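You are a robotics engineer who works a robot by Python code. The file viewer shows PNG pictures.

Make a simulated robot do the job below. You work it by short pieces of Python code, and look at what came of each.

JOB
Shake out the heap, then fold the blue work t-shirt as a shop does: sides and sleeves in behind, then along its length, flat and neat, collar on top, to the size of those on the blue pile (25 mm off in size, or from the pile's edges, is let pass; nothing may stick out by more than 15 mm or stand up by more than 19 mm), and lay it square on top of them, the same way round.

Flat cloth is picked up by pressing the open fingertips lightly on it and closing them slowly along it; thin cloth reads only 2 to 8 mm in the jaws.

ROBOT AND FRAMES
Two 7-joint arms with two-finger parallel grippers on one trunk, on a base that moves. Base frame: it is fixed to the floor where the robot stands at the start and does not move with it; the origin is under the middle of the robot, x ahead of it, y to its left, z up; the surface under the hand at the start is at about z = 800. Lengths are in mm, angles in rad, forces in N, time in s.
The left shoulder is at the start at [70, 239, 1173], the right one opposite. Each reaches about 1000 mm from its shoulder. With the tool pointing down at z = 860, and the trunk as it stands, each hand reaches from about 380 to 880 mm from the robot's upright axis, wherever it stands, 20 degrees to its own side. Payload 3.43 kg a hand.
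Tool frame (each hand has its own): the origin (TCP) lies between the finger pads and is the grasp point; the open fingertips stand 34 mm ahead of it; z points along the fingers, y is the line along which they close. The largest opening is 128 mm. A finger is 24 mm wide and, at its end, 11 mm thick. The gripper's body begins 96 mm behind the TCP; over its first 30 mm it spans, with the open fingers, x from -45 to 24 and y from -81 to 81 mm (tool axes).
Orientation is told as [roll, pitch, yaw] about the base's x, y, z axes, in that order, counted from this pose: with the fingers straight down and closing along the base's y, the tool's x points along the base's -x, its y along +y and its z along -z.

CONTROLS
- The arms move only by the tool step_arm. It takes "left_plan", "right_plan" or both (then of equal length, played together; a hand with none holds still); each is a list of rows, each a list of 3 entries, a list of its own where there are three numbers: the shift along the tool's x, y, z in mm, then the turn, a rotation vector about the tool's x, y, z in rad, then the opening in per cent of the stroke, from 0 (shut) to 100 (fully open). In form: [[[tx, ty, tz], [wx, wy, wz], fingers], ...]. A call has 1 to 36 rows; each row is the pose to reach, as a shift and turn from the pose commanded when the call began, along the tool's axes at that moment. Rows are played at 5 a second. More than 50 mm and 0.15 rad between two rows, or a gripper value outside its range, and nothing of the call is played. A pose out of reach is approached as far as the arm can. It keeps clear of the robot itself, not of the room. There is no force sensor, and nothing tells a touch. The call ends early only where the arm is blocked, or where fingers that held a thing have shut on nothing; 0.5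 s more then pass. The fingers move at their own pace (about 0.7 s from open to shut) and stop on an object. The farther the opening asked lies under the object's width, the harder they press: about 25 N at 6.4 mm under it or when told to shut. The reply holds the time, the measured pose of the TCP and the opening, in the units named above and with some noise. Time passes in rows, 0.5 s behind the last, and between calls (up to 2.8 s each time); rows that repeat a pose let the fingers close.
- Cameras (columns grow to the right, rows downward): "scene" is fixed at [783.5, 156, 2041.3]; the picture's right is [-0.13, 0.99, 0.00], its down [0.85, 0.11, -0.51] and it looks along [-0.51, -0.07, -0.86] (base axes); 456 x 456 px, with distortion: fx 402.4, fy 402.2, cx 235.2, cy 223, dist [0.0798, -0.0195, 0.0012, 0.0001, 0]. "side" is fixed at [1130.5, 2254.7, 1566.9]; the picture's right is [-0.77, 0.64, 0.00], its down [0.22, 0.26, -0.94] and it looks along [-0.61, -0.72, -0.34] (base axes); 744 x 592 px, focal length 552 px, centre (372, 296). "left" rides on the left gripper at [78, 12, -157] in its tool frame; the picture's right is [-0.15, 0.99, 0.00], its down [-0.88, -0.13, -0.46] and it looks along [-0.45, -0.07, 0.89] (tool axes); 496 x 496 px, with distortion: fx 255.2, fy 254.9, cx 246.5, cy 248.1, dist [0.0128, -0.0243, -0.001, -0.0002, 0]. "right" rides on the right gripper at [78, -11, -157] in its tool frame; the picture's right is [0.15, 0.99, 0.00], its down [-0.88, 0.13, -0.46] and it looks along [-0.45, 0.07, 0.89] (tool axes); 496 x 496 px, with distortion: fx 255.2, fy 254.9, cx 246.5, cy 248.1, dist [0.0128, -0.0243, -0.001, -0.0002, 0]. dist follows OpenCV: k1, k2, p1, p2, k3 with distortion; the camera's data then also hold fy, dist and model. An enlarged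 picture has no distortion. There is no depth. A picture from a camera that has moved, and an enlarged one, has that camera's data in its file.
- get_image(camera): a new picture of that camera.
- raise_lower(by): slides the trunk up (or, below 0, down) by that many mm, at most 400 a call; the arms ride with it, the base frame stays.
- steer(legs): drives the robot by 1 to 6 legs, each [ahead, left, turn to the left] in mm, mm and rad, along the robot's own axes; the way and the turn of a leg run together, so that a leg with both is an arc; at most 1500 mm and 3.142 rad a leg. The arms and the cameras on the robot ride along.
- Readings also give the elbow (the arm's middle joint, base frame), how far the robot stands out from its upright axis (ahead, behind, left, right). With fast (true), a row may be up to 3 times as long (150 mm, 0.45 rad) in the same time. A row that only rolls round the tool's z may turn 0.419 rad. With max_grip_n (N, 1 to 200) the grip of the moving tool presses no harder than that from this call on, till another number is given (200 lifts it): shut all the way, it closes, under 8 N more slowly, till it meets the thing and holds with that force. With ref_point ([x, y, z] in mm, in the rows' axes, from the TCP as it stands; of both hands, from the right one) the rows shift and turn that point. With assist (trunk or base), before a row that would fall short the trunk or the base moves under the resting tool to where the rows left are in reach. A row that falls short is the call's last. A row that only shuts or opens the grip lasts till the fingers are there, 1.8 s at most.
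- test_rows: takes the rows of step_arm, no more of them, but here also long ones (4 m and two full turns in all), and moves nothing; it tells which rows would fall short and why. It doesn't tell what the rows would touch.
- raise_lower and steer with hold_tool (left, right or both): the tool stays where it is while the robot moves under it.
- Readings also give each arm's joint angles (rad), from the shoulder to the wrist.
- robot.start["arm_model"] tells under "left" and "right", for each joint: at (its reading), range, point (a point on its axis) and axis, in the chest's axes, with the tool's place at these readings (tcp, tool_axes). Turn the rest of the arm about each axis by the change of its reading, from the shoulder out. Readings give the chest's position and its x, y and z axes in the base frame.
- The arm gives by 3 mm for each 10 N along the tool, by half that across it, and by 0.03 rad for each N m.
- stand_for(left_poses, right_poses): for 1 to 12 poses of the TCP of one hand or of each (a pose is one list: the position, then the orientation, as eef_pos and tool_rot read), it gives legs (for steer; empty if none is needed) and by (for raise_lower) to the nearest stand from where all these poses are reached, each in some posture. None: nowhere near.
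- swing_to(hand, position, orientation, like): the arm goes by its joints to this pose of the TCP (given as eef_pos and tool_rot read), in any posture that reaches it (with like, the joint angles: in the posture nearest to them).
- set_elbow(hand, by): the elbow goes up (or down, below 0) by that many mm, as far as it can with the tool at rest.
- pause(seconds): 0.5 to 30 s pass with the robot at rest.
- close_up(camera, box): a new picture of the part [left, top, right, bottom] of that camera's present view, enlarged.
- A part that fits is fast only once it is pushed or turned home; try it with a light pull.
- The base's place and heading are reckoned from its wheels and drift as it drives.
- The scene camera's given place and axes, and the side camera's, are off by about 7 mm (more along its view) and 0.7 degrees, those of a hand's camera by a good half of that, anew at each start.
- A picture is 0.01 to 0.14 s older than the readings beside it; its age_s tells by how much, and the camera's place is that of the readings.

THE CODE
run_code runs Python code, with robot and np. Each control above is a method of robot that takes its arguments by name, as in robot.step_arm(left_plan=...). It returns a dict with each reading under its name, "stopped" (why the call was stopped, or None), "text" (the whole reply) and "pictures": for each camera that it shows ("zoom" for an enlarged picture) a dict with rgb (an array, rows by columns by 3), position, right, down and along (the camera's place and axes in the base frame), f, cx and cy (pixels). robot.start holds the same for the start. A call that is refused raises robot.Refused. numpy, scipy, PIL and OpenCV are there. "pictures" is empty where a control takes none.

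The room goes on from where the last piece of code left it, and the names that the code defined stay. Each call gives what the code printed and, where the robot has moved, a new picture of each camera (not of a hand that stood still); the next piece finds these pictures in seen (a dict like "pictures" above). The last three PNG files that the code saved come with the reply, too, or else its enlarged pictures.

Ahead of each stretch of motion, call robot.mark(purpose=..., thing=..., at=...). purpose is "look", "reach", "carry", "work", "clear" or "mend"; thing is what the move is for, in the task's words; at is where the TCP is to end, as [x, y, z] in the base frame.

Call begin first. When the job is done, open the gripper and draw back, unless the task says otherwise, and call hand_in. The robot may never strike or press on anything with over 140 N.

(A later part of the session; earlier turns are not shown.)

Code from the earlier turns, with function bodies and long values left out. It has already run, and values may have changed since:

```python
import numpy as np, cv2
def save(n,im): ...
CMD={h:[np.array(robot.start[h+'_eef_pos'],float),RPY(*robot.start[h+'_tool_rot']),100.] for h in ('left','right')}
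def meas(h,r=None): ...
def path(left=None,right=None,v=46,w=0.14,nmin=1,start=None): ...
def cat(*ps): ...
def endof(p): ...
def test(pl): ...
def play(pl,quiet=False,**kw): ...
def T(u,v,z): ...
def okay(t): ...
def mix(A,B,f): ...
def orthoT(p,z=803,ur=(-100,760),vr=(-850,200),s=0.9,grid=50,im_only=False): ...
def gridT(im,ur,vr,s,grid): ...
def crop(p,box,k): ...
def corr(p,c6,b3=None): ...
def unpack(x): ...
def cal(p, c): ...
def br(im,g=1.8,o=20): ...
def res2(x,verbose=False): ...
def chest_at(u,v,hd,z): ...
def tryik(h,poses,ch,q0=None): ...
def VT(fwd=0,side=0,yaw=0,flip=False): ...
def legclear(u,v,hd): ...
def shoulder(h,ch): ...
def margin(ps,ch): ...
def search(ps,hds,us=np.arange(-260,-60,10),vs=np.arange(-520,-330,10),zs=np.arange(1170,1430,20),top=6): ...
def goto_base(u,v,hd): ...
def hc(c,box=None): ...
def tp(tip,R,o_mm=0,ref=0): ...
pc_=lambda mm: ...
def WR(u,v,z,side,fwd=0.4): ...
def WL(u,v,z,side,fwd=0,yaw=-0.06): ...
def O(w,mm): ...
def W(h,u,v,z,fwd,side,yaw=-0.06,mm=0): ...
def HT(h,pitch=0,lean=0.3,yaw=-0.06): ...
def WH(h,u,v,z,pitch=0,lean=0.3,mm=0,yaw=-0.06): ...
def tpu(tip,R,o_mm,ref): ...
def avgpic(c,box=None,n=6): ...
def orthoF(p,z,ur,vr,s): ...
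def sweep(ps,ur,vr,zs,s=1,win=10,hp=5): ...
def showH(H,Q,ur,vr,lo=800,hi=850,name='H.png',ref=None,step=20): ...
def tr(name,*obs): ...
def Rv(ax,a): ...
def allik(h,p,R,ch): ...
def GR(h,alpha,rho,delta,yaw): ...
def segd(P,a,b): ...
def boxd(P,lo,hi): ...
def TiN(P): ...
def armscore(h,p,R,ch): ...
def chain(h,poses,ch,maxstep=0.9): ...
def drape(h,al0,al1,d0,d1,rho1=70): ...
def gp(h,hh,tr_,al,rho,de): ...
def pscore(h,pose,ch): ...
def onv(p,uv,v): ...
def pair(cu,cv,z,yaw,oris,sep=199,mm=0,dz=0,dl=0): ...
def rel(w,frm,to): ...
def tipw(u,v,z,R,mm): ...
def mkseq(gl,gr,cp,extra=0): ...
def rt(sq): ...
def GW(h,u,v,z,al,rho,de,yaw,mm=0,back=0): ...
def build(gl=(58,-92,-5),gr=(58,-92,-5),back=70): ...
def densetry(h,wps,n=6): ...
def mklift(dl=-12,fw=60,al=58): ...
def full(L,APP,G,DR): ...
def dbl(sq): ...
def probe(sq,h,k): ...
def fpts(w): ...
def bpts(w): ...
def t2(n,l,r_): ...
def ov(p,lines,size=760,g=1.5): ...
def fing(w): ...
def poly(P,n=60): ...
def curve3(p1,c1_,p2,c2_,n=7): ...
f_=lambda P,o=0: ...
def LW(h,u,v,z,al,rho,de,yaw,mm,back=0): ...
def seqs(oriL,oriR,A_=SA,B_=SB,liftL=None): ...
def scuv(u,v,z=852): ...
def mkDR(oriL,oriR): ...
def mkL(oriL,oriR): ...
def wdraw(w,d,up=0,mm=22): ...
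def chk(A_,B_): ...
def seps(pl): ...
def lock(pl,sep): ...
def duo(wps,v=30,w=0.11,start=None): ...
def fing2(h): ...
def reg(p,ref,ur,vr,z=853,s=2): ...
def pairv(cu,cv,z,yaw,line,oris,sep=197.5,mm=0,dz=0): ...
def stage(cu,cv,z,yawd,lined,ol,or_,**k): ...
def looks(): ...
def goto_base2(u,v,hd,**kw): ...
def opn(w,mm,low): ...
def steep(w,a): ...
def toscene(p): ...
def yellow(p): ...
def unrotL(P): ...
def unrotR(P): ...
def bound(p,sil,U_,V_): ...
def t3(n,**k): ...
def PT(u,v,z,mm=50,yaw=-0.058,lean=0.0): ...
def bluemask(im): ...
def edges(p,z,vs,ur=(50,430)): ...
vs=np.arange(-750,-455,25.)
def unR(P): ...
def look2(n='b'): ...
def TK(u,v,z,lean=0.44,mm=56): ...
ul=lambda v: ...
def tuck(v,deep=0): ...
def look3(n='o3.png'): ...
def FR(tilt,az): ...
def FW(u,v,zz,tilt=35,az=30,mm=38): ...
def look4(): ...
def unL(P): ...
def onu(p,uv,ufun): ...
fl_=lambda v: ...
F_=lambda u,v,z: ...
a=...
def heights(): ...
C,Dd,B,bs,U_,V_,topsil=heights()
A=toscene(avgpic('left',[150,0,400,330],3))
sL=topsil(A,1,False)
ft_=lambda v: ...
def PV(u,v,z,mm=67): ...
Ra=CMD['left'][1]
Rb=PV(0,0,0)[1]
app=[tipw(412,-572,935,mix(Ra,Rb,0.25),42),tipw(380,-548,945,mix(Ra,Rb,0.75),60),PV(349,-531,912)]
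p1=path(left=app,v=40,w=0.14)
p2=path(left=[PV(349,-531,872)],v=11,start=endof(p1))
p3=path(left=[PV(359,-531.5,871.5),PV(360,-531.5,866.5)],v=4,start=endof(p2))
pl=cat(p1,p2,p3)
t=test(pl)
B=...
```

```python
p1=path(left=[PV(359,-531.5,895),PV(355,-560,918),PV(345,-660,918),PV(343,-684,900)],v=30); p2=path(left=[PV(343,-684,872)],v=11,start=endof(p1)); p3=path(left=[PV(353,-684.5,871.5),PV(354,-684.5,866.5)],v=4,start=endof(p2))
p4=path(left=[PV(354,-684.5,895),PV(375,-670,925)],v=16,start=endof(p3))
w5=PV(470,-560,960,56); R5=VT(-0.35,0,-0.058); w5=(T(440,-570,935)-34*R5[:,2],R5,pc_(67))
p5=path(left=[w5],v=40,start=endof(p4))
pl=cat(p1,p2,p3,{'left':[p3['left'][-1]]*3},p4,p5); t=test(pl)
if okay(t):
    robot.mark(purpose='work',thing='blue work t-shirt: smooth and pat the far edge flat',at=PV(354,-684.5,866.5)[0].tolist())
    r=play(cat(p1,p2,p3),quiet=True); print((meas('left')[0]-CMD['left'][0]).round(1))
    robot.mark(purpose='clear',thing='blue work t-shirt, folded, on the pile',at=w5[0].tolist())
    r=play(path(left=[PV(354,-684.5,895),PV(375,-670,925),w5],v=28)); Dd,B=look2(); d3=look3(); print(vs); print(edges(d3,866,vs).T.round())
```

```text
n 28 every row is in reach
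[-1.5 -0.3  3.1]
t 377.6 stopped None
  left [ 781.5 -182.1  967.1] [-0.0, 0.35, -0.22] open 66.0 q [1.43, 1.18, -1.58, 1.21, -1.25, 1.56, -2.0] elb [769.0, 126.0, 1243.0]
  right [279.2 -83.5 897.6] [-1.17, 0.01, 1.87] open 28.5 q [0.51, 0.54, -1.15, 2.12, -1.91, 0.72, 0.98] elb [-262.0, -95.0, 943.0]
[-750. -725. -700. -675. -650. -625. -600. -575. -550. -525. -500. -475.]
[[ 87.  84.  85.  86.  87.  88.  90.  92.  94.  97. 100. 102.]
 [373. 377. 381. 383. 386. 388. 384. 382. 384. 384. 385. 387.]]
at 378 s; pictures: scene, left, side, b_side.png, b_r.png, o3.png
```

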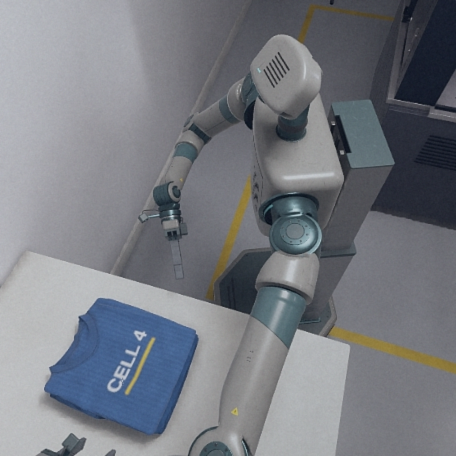

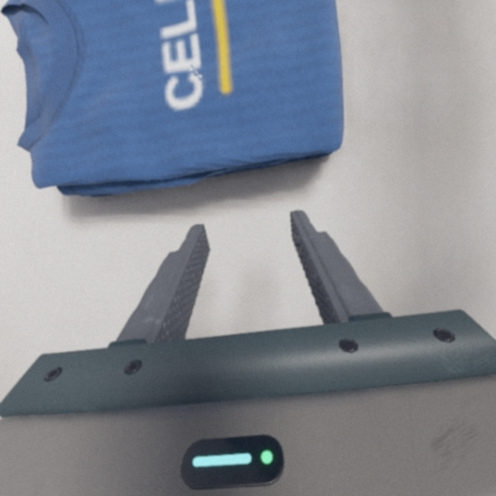

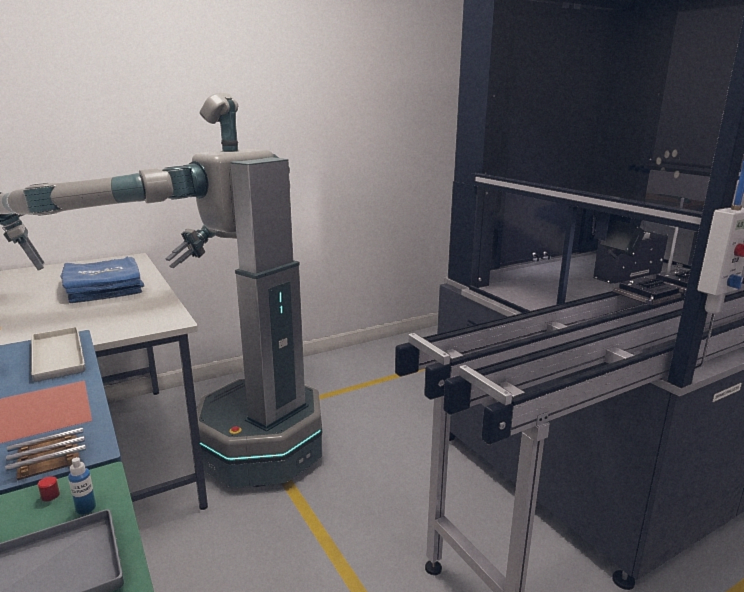

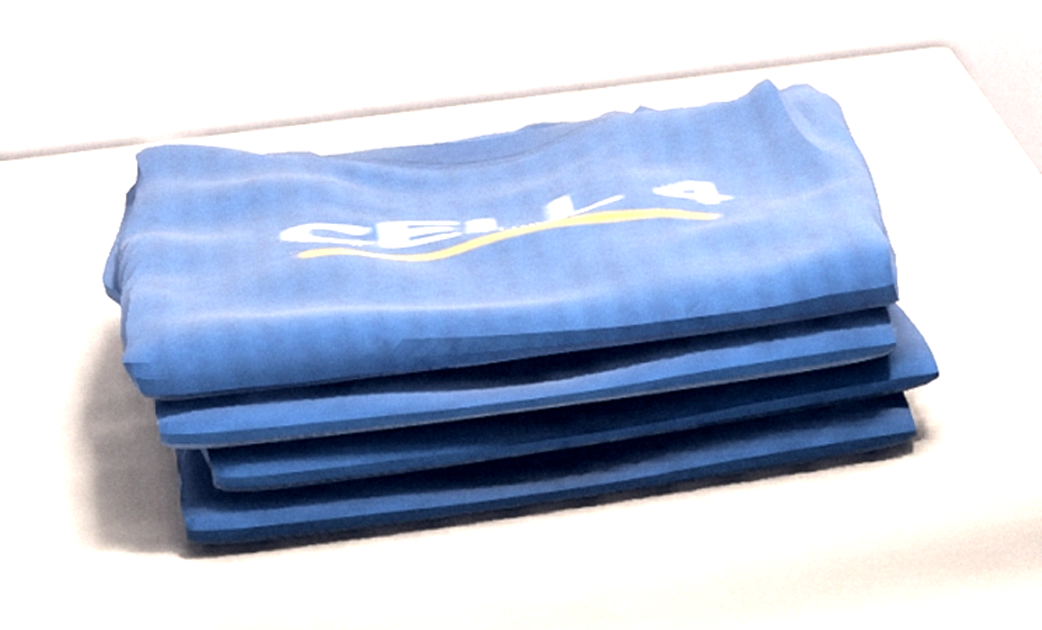

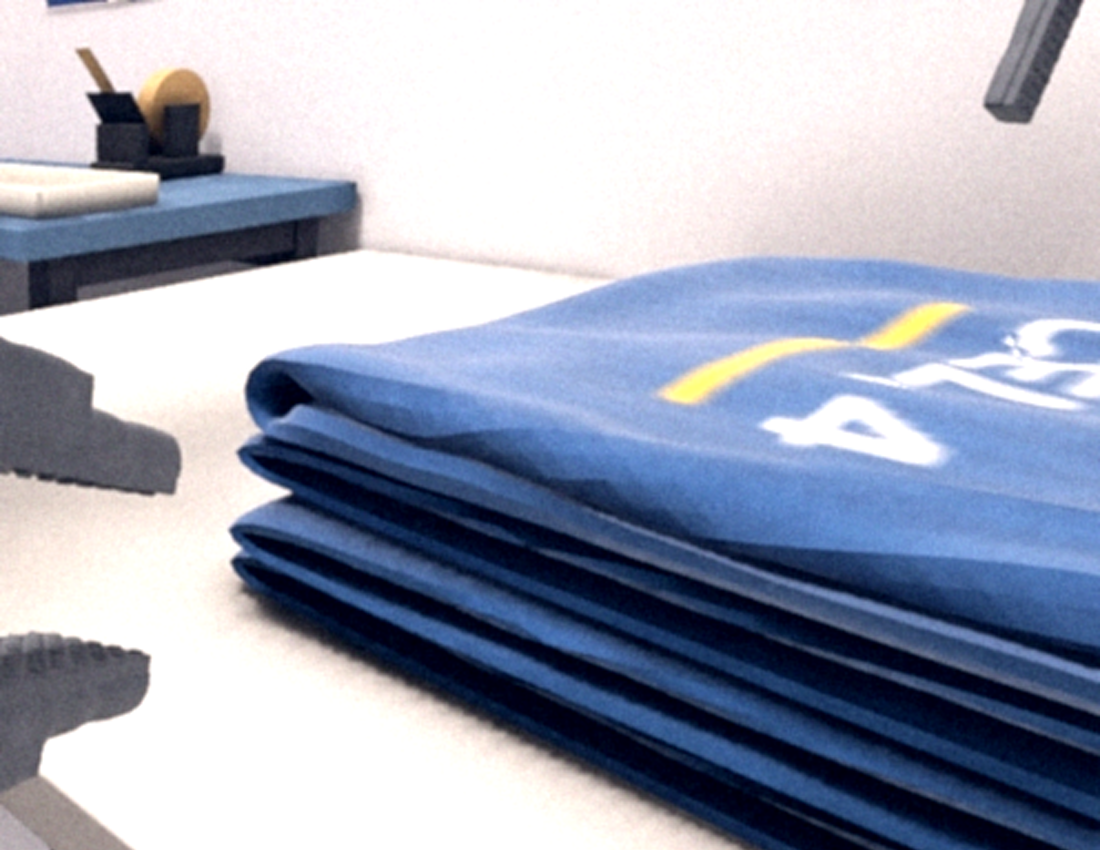

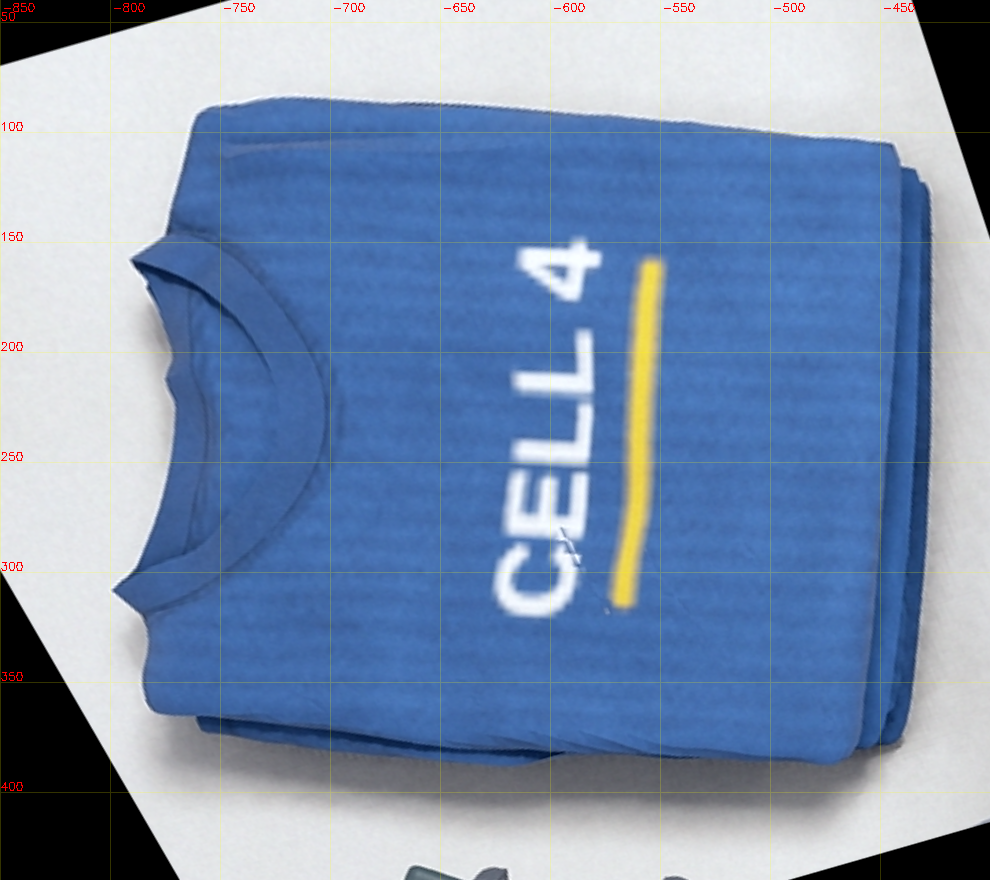

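```python
F_=lambda u,v,z,mm=38:FW(u,v,z,26,42,mm)
w1=F_(412,-632,874)
print(rt({'left':[w1,F_(380,-645,864),F_(345,-655,863),F_(410,-650,880)]}))
mid=mix(CMD['left'][1],w1[1],0.55); mid=(T(432,-605,918)-34*mid[:,2],mid,pc_(48))
pl=path(left=[mid,w1],v=40,w=0.14)
print([round(boxd(np.vstack([fpts(w),bpts(w)]),[80,-810,800],[383,-440,890]).min()) for w in pl['left']]); t=test(pl)
if okay(t):
    robot.mark(purpose='reach',thing='blue work t-shirt: the far edge, between the halves',at=w1[0].tolist())
    r=play(pl); a,Dd,d3=look4()
```

```text
every row is in reach
[65, 65, 63, 62, 61, 60, 57, 55, 54, 52, 51, 48, 45, 41, 38, 30, 21, 15, 11]
n 19 left hand would fall short: row 11, 12 (row 11: the arm is stretched; short by 5.0 mm and 0.14 rad; another posture of the arm reaches the last pose; with assist the robot looks for a place from which the rows are in reach)
at 378 s; pictures: scene, side
```

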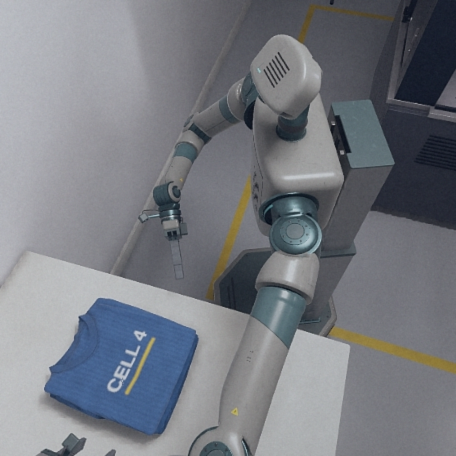

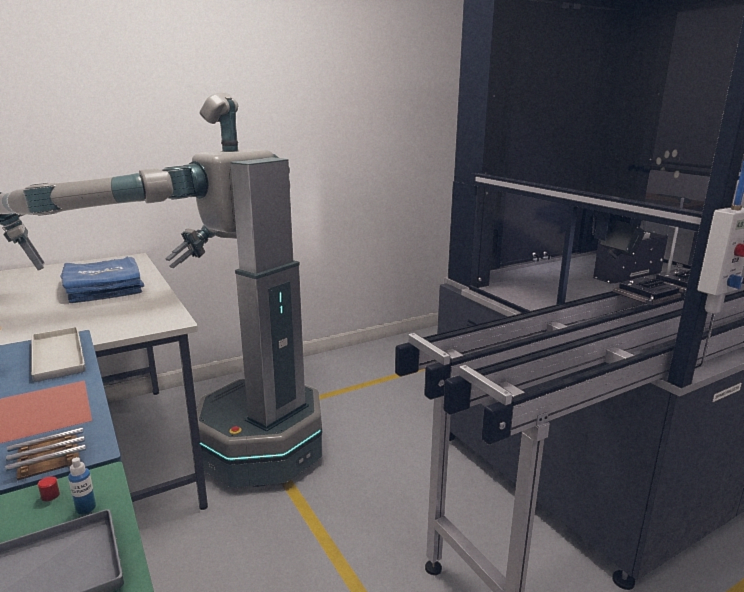

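```python
w1=F_(410,-632,874)
m1=mix(CMD['left'][1],w1[1],0.45); m2=mix(CMD['left'][1],w1[1],0.82)
pl=path(left=[(T(412,-570,935)-34*m1[:,2],m1,pc_(52)),(T(408,-600,915)-34*m2[:,2],m2,pc_(42)),w1],v=40,w=0.14)
print([round(boxd(np.vstack([fpts(w),bpts(w)]),[80,-810,800],[383,-440,890]).min()) for w in pl['left']]); t=test(pl)
if okay(t):
    robot.mark(purpose='reach',thing='blue work t-shirt: the far edge, between the halves',at=w1[0].tolist())
    r=play(pl); a,Dd,d3=look4()
```

```text
[65, 65, 64, 62, 61, 58, 57, 55, 54, 50, 47, 43, 39, 36, 32, 27, 19, 13, 9]
n 19 every row is in reach
t 381.9 stopped None
  left [ 738.6 -228.2  915.7] [1.12, 0.0, 2.14] open 37.8 q [1.06, 1.18, -1.54, 1.0, -0.26, 1.24, -0.39] elb [765.0, 150.0, 1176.0]
  right [279.2 -83.4 897.5] [-1.17, 0.01, 1.87] open 28.5 q [0.51, 0.54, -1.15, 2.12, -1.91, 0.72, 0.99] elb [-262.0, -96.0, 942.0]
at 382 s; pictures: scene, left, side, b_l.png, b_side.png, o3.png
```

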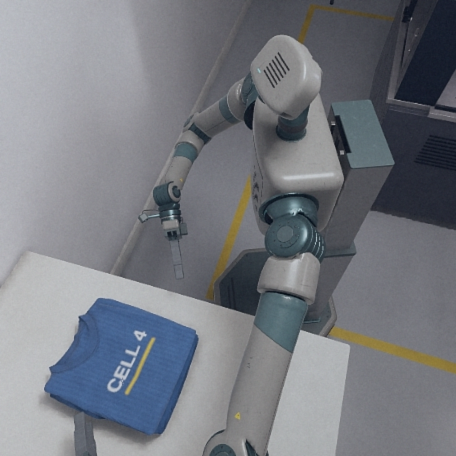

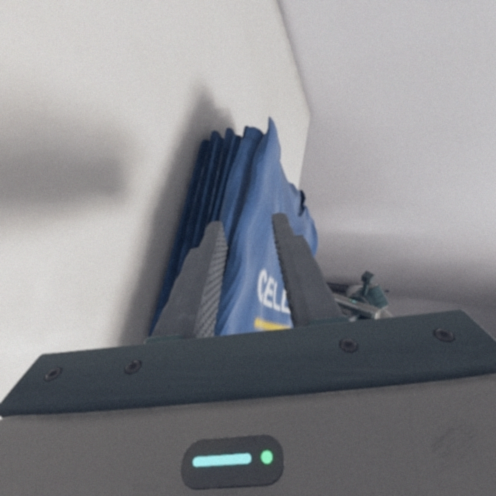

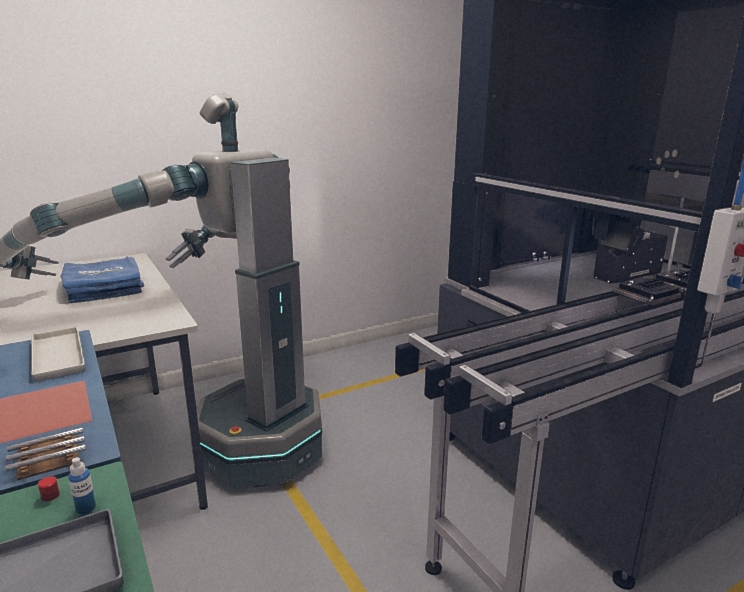

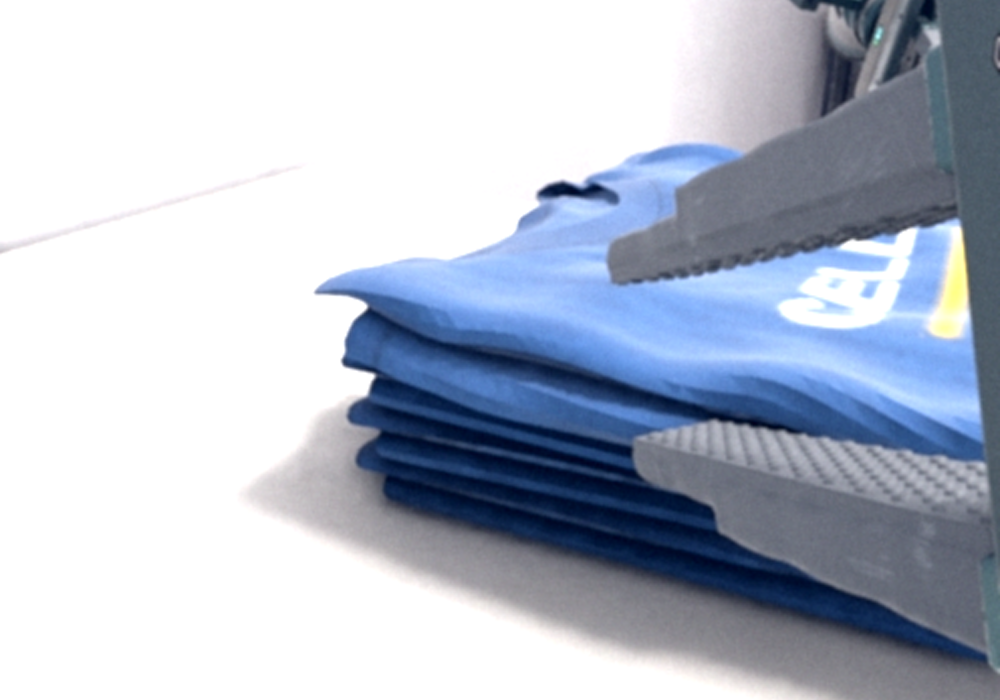

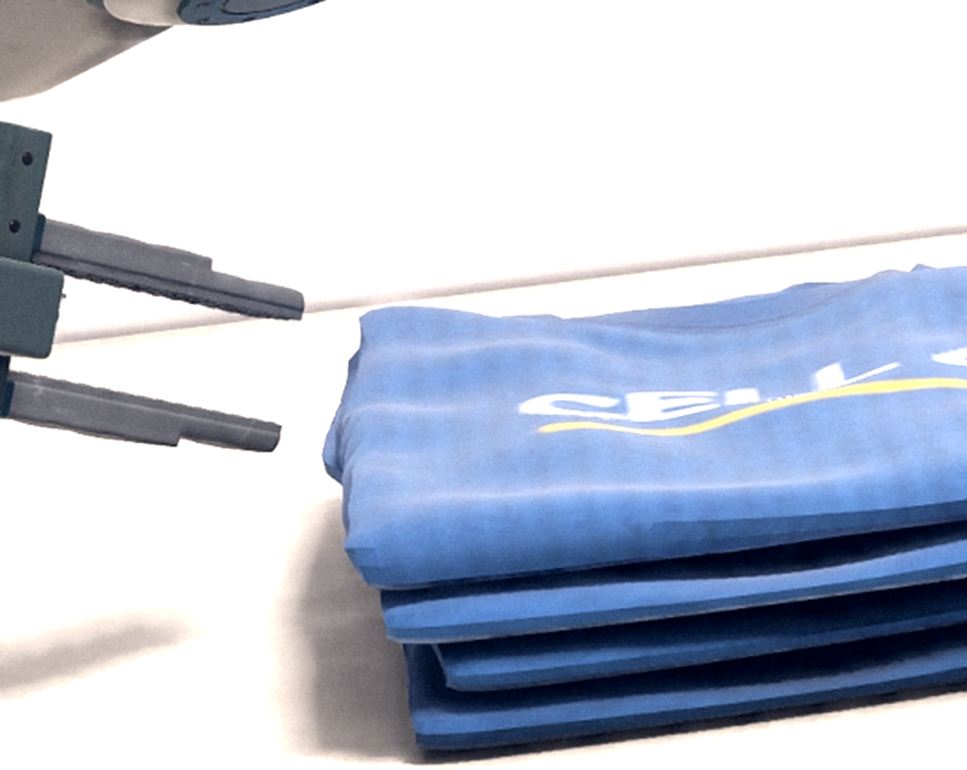

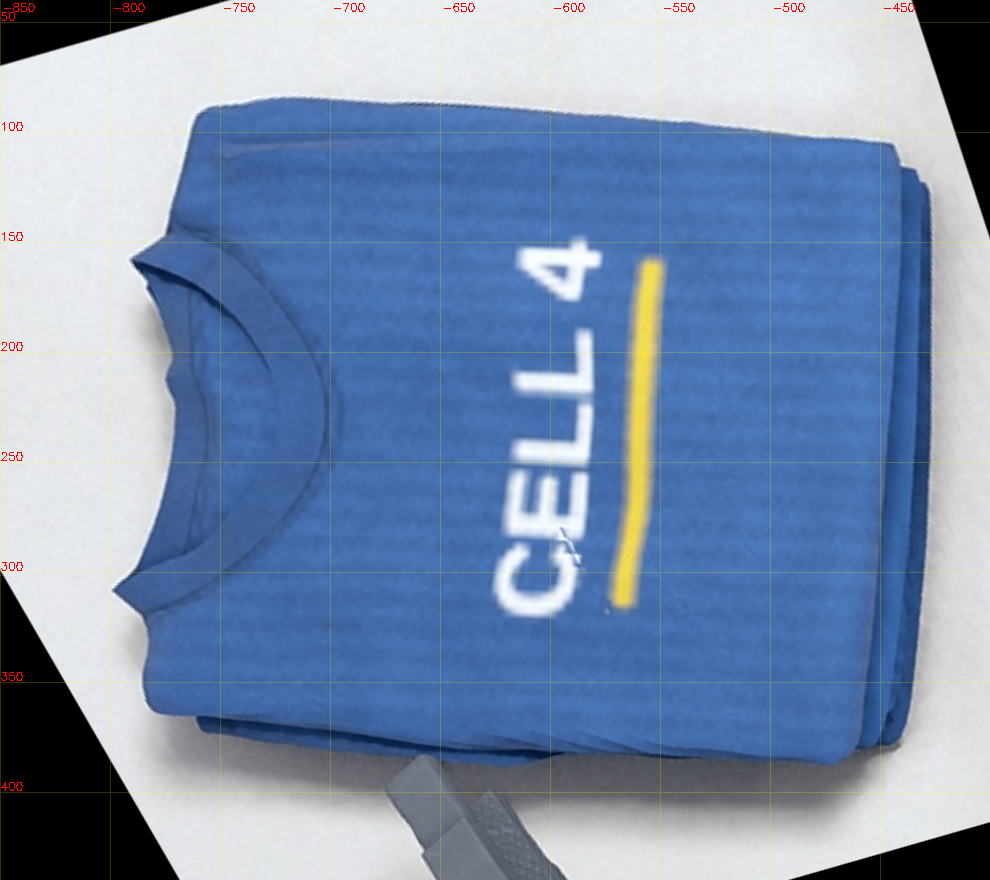

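```python
ft_=lambda v:np.interp(v,[-785,-750,-700,-650,-620,-570,-530,-470],[363,365,370,378,380,382,384,387]); fl_=lambda v:np.interp(v,[-760,-725,-700,-650,-625,-600,-570],[372,377,381,386,388,384,380])
print('top under',onu(a,unL([(380,308),(450,343),(530,357),(620,380),(700,405),(780,422)]),lambda v:ft_(v)-2))
print('top crest',onu(a,unL([(430,262),(470,305),(560,325),(670,365),(800,372),(900,405)]),lambda v:ft_(v)-8))
print('lower under',onu(a,unL([(380,372),(450,400),(530,420),(620,440)]),lambda v:fl_(v)-3))
print('lower crest',onu(a,unL([(400,335),(470,370),(550,392),(630,410),(700,420)]),lambda v:fl_(v)-7))
P=fpts(CMD['left'])+[6,3,0]; print(P[P[:,2].argsort()[:6]].round())
```

```text
top under [[363.0, -755.0, 877.0], [365.0, -727.0, 870.0], [368.0, -696.0, 872.0], [374.0, -663.0, 874.0], [377.0, -637.0, 872.0], [378.0, -612.0, 873.0]]
top crest [[358.0, -737.0, 895.0], [360.0, -722.0, 883.0], [364.0, -688.0, 883.0], [370.0, -649.0, 880.0], [373.0, -609.0, 887.0], [374.0, -579.0, 883.0]]
lower under [[370.0, -752.0, 856.0], [374.0, -723.0, 854.0], [379.0, -692.0, 855.0], [382.0, -660.0, 857.0]]
lower crest [[367.0, -745.0, 870.0], [371.0, -717.0, 865.0], [375.0, -686.0, 865.0], [378.0, -658.0, 866.0], [380.0, -636.0, 869.0]]
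[[ 402. -623.  874.]
 [ 418. -641.  874.]
 [ 414. -644.  884.]
 [ 398. -626.  884.]
 [ 441. -620.  889.]
 [ 425. -603.  889.]]
at 382 s; pictures: none, as the robot has not moved
```

```python
p0=path(left=[F_(406,-655,867),F_(399,-663,864.5)],v=20)
p1=path(left=[F_(386,-662,863.2),F_(378,-660,862.5),F_(358,-656,862.5)],v=5,start=endof(p0))
pl=cat(p0,p1); t=test(pl)
if okay(t):
    robot.mark(purpose='work',thing='blue work t-shirt: tuck the lower flap back in',at=F_(358,-656,862.5)[0].tolist())
    r=play(pl); print((meas('left')[0]-CMD['left'][0]).round(1)); a,Dd,d3=look4(); print(vs); print(edges(d3,866,vs).T.round())
```

```text
n 12 every row is in reach
t 384.6 stopped None
  left [ 683.7 -243.   904.6] [1.12, 0.0, 2.14] open 37.5 q [1.03, 1.19, -1.53, 1.18, -0.28, 1.06, -0.35] elb [766.0, 155.0, 1174.0]
  right [279.2 -83.2 897.5] [-1.17, 0.01, 1.87] open 28.5 q [0.51, 0.53, -1.15, 2.12, -1.91, 0.72, 0.99] elb [-262.0, -96.0, 942.0]
[ 0.  -0.5  0.2]
[-750. -725. -700. -675. -650. -625. -600. -575. -550. -525. -500. -475.]
[[ 87.  84.  84.  86.  87.  88.  90.  92.  94.  97. 100. 102.]
 [371. 373. 373. 332. 365. 375. 378. 380. 383. 384. 385. 387.]]
at 385 s; pictures: scene, left, side, b_l.png, b_side.png, o3.png
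```

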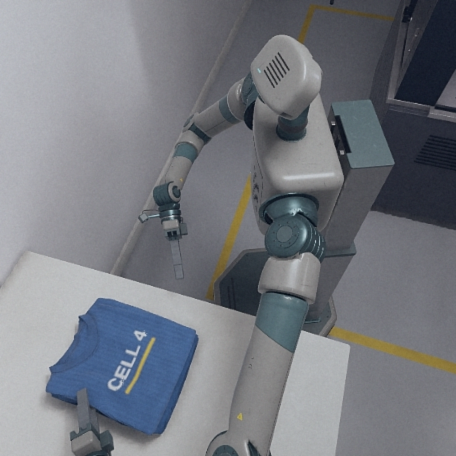

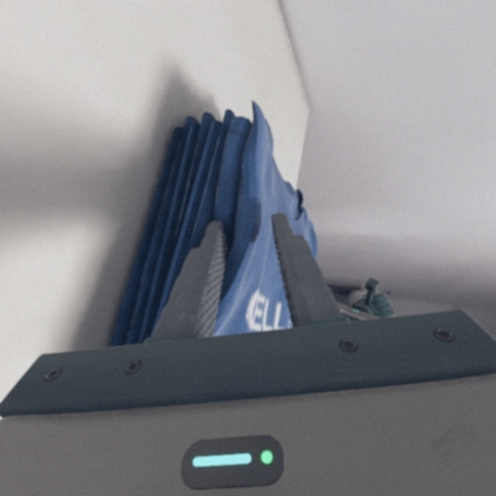

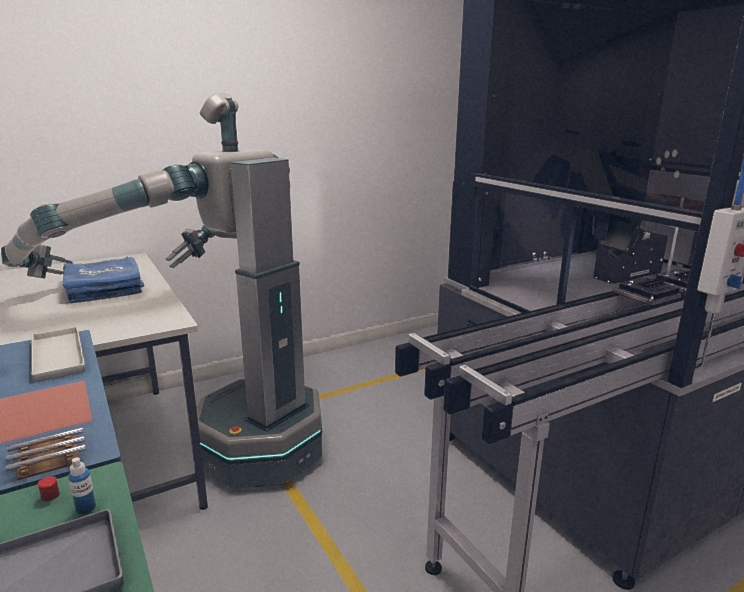

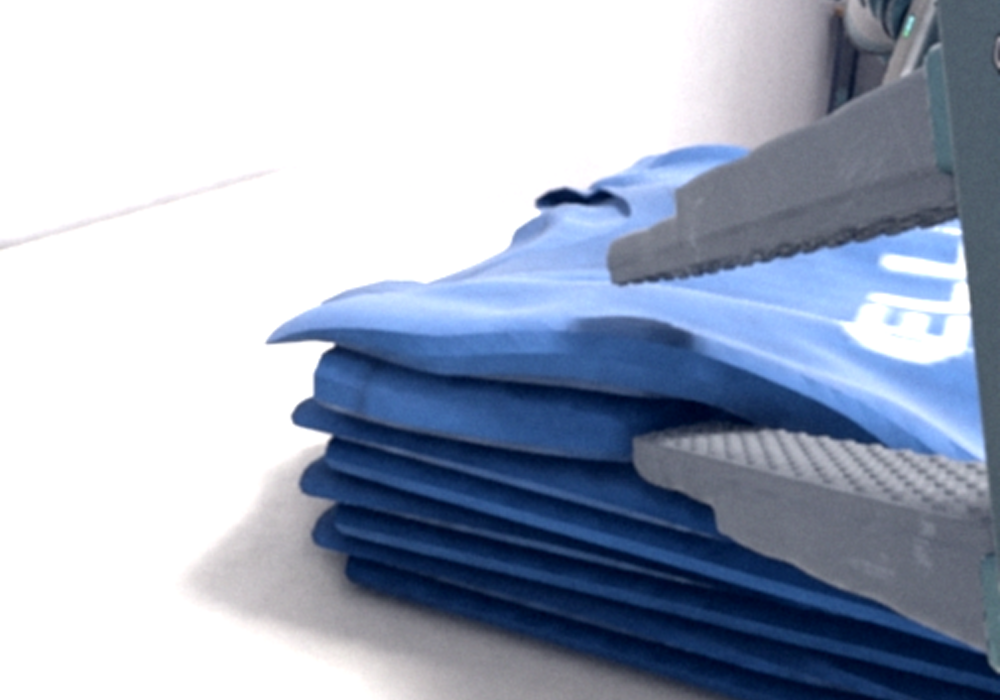

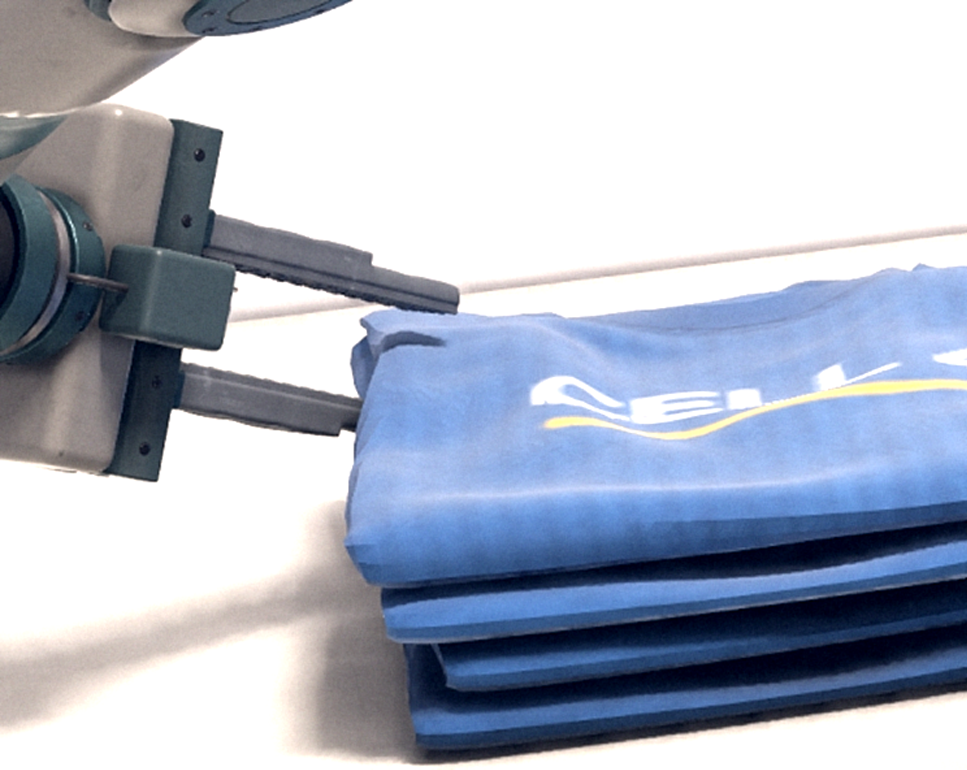

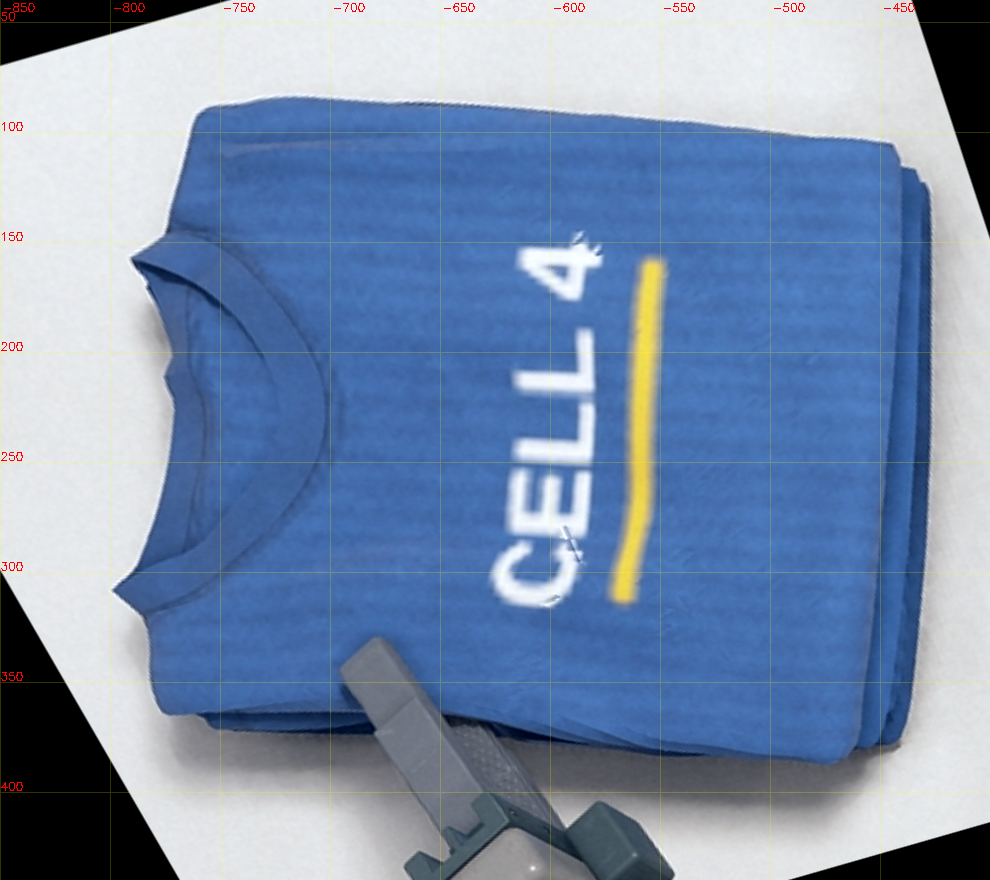

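```python
pl=path(left=[F_(359,-656,870),F_(368,-654,874),F_(392,-648,874),F_(415,-635,878)],v=9); t=test(pl)
if okay(t):
    robot.mark(purpose='clear',thing='blue work t-shirt, folded, on the pile',at=pl['left'][-1][0].tolist())
    r=play(pl); a,Dd,d3=look4(); print(vs); print(edges(d3,866,vs).T.round())
```

```text
n 9 every row is in reach
t 387.3 stopped None
  left [ 742.6 -232.   919.6] [1.12, 0.0, 2.14] open 37.8 q [1.07, 1.17, -1.56, 0.97, -0.26, 1.25, -0.39] elb [764.0, 145.0, 1177.0]
  right [279.3 -83.2 897.5] [-1.17, 0.01, 1.87] open 28.5 q [0.51, 0.53, -1.15, 2.12, -1.9, 0.72, 0.98] elb [-262.0, -95.0, 943.0]
[-750. -725. -700. -675. -650. -625. -600. -575. -550. -525. -500. -475.]
[[ 87.  84.  84.  86.  87.  88.  90.  92.  94.  97. 100. 102.]
 [373. 374. 374. 374. 374. 375. 380. 381. 384. 384. 385. 387.]]
at 387 s; pictures: scene, left, side, b_l.png, b_side.png, o3.png
```

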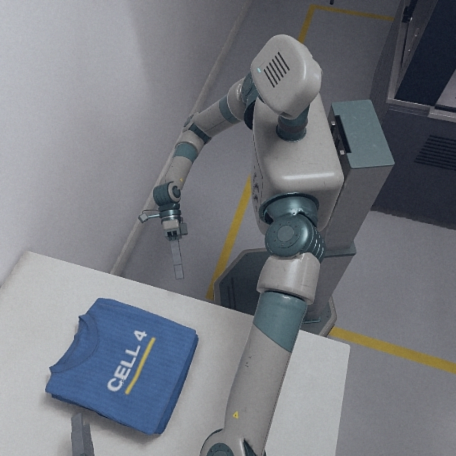

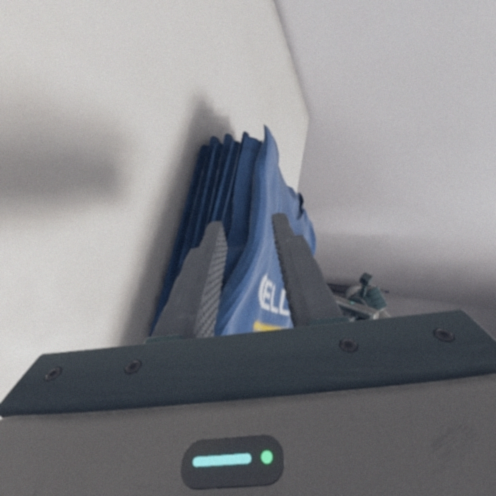

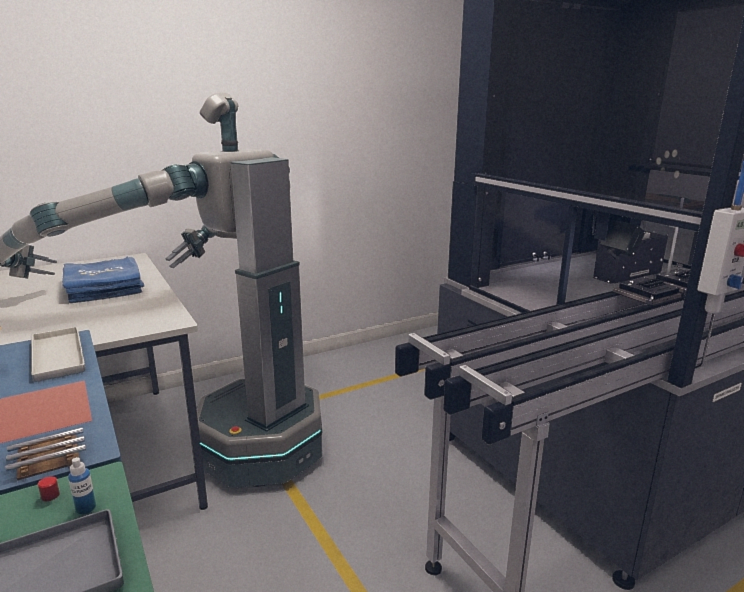

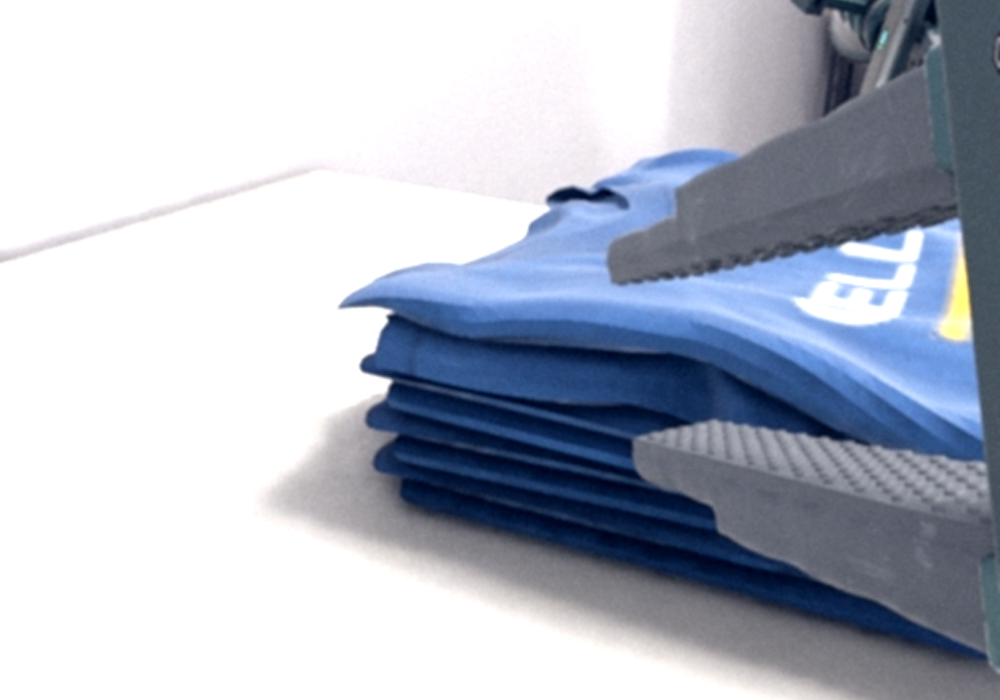

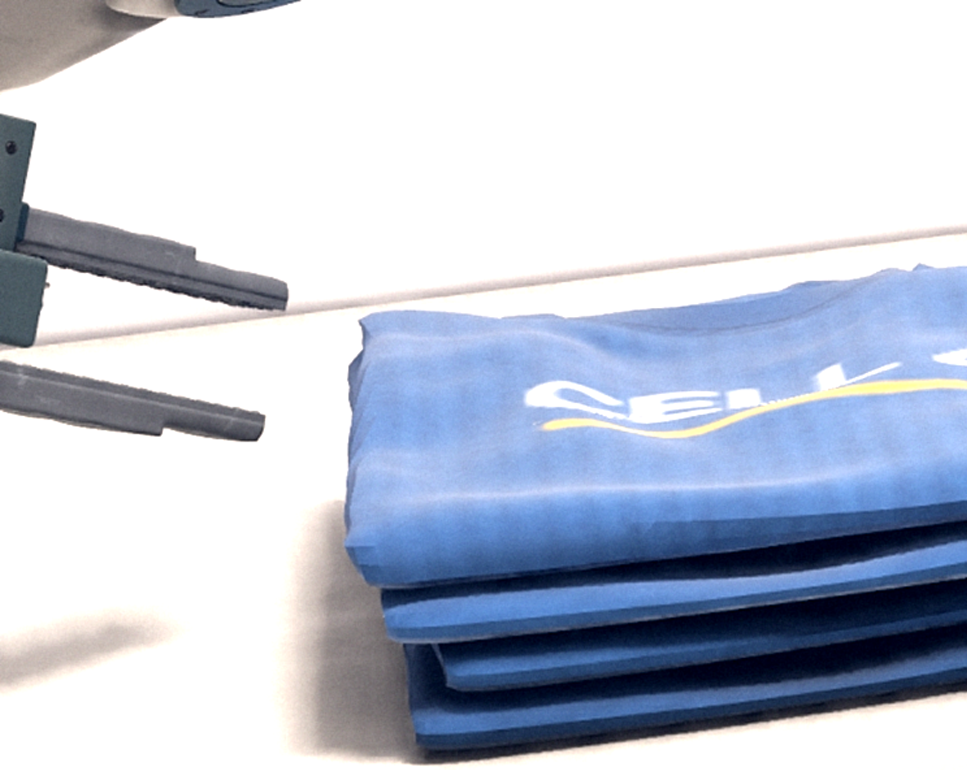

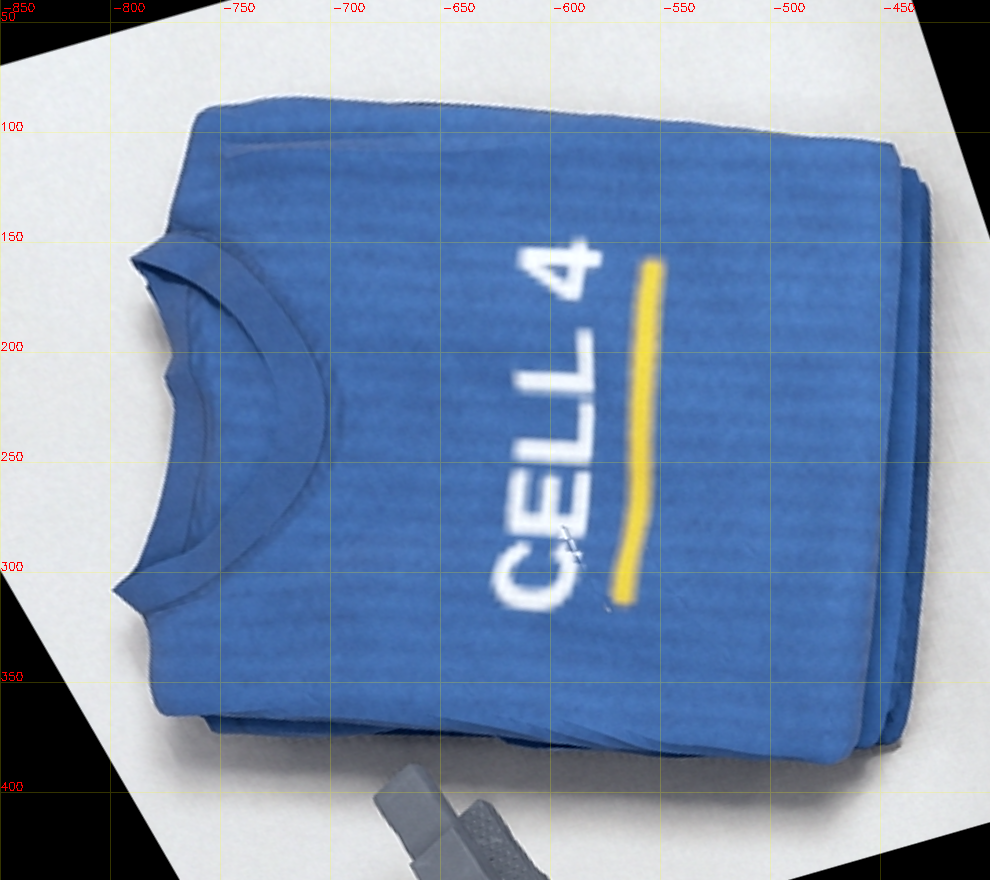

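```python
ft_=lambda v:np.interp(v,[-780,-750,-700,-650,-620,-570,-530,-470],[364,365,366,369,373,381,384,387])
print('top crest',onu(a,unL([(430,266),(470,300),(560,300),(680,312),(780,350),(900,405)]),lambda v:ft_(v)-8))
print('near ridge from left cam',[onu(a,unL([(700,150)]),lambda v,u0=u0:u0+0*v) for u0 in (105,115,130)])
Dd=avgpic('side',[50,240,155,310],3); save('b_side.png',cv2.resize(br(Dd['rgb'],1.6),None,fx=1.8,fy=1.8,interpolation=cv2.INTER_CUBIC)[200:950])
B=avgpic('right',[130,0,300,170],3); save('b_r.png',cv2.resize(np.rot90(br(B['rgb'],1.8),-1),(1100,1100),interpolation=cv2.INTER_CUBIC)[100:900])
a7=avgpic('left',[230,100,340,260],3); save('b_l.png',cv2.resize(np.rot90(br(a7['rgb'],1.5),1),(1100,1100),interpolation=cv2.INTER_CUBIC)[200:900])
```

```text
top crest [[357.0, -744.0, 895.0], [358.0, -729.0, 885.0], [358.0, -696.0, 891.0], [361.0, -653.0, 896.0], [365.0, -620.0, 891.0], [371.0, -582.0, 883.0]]
near ridge from left cam [[[105.0, -716.0, 891.0]], [[115.0, -713.0, 893.0]], [[130.0, -709.0, 897.0]]]
at 387 s; pictures: b_side.png, b_r.png, b_l.png
```

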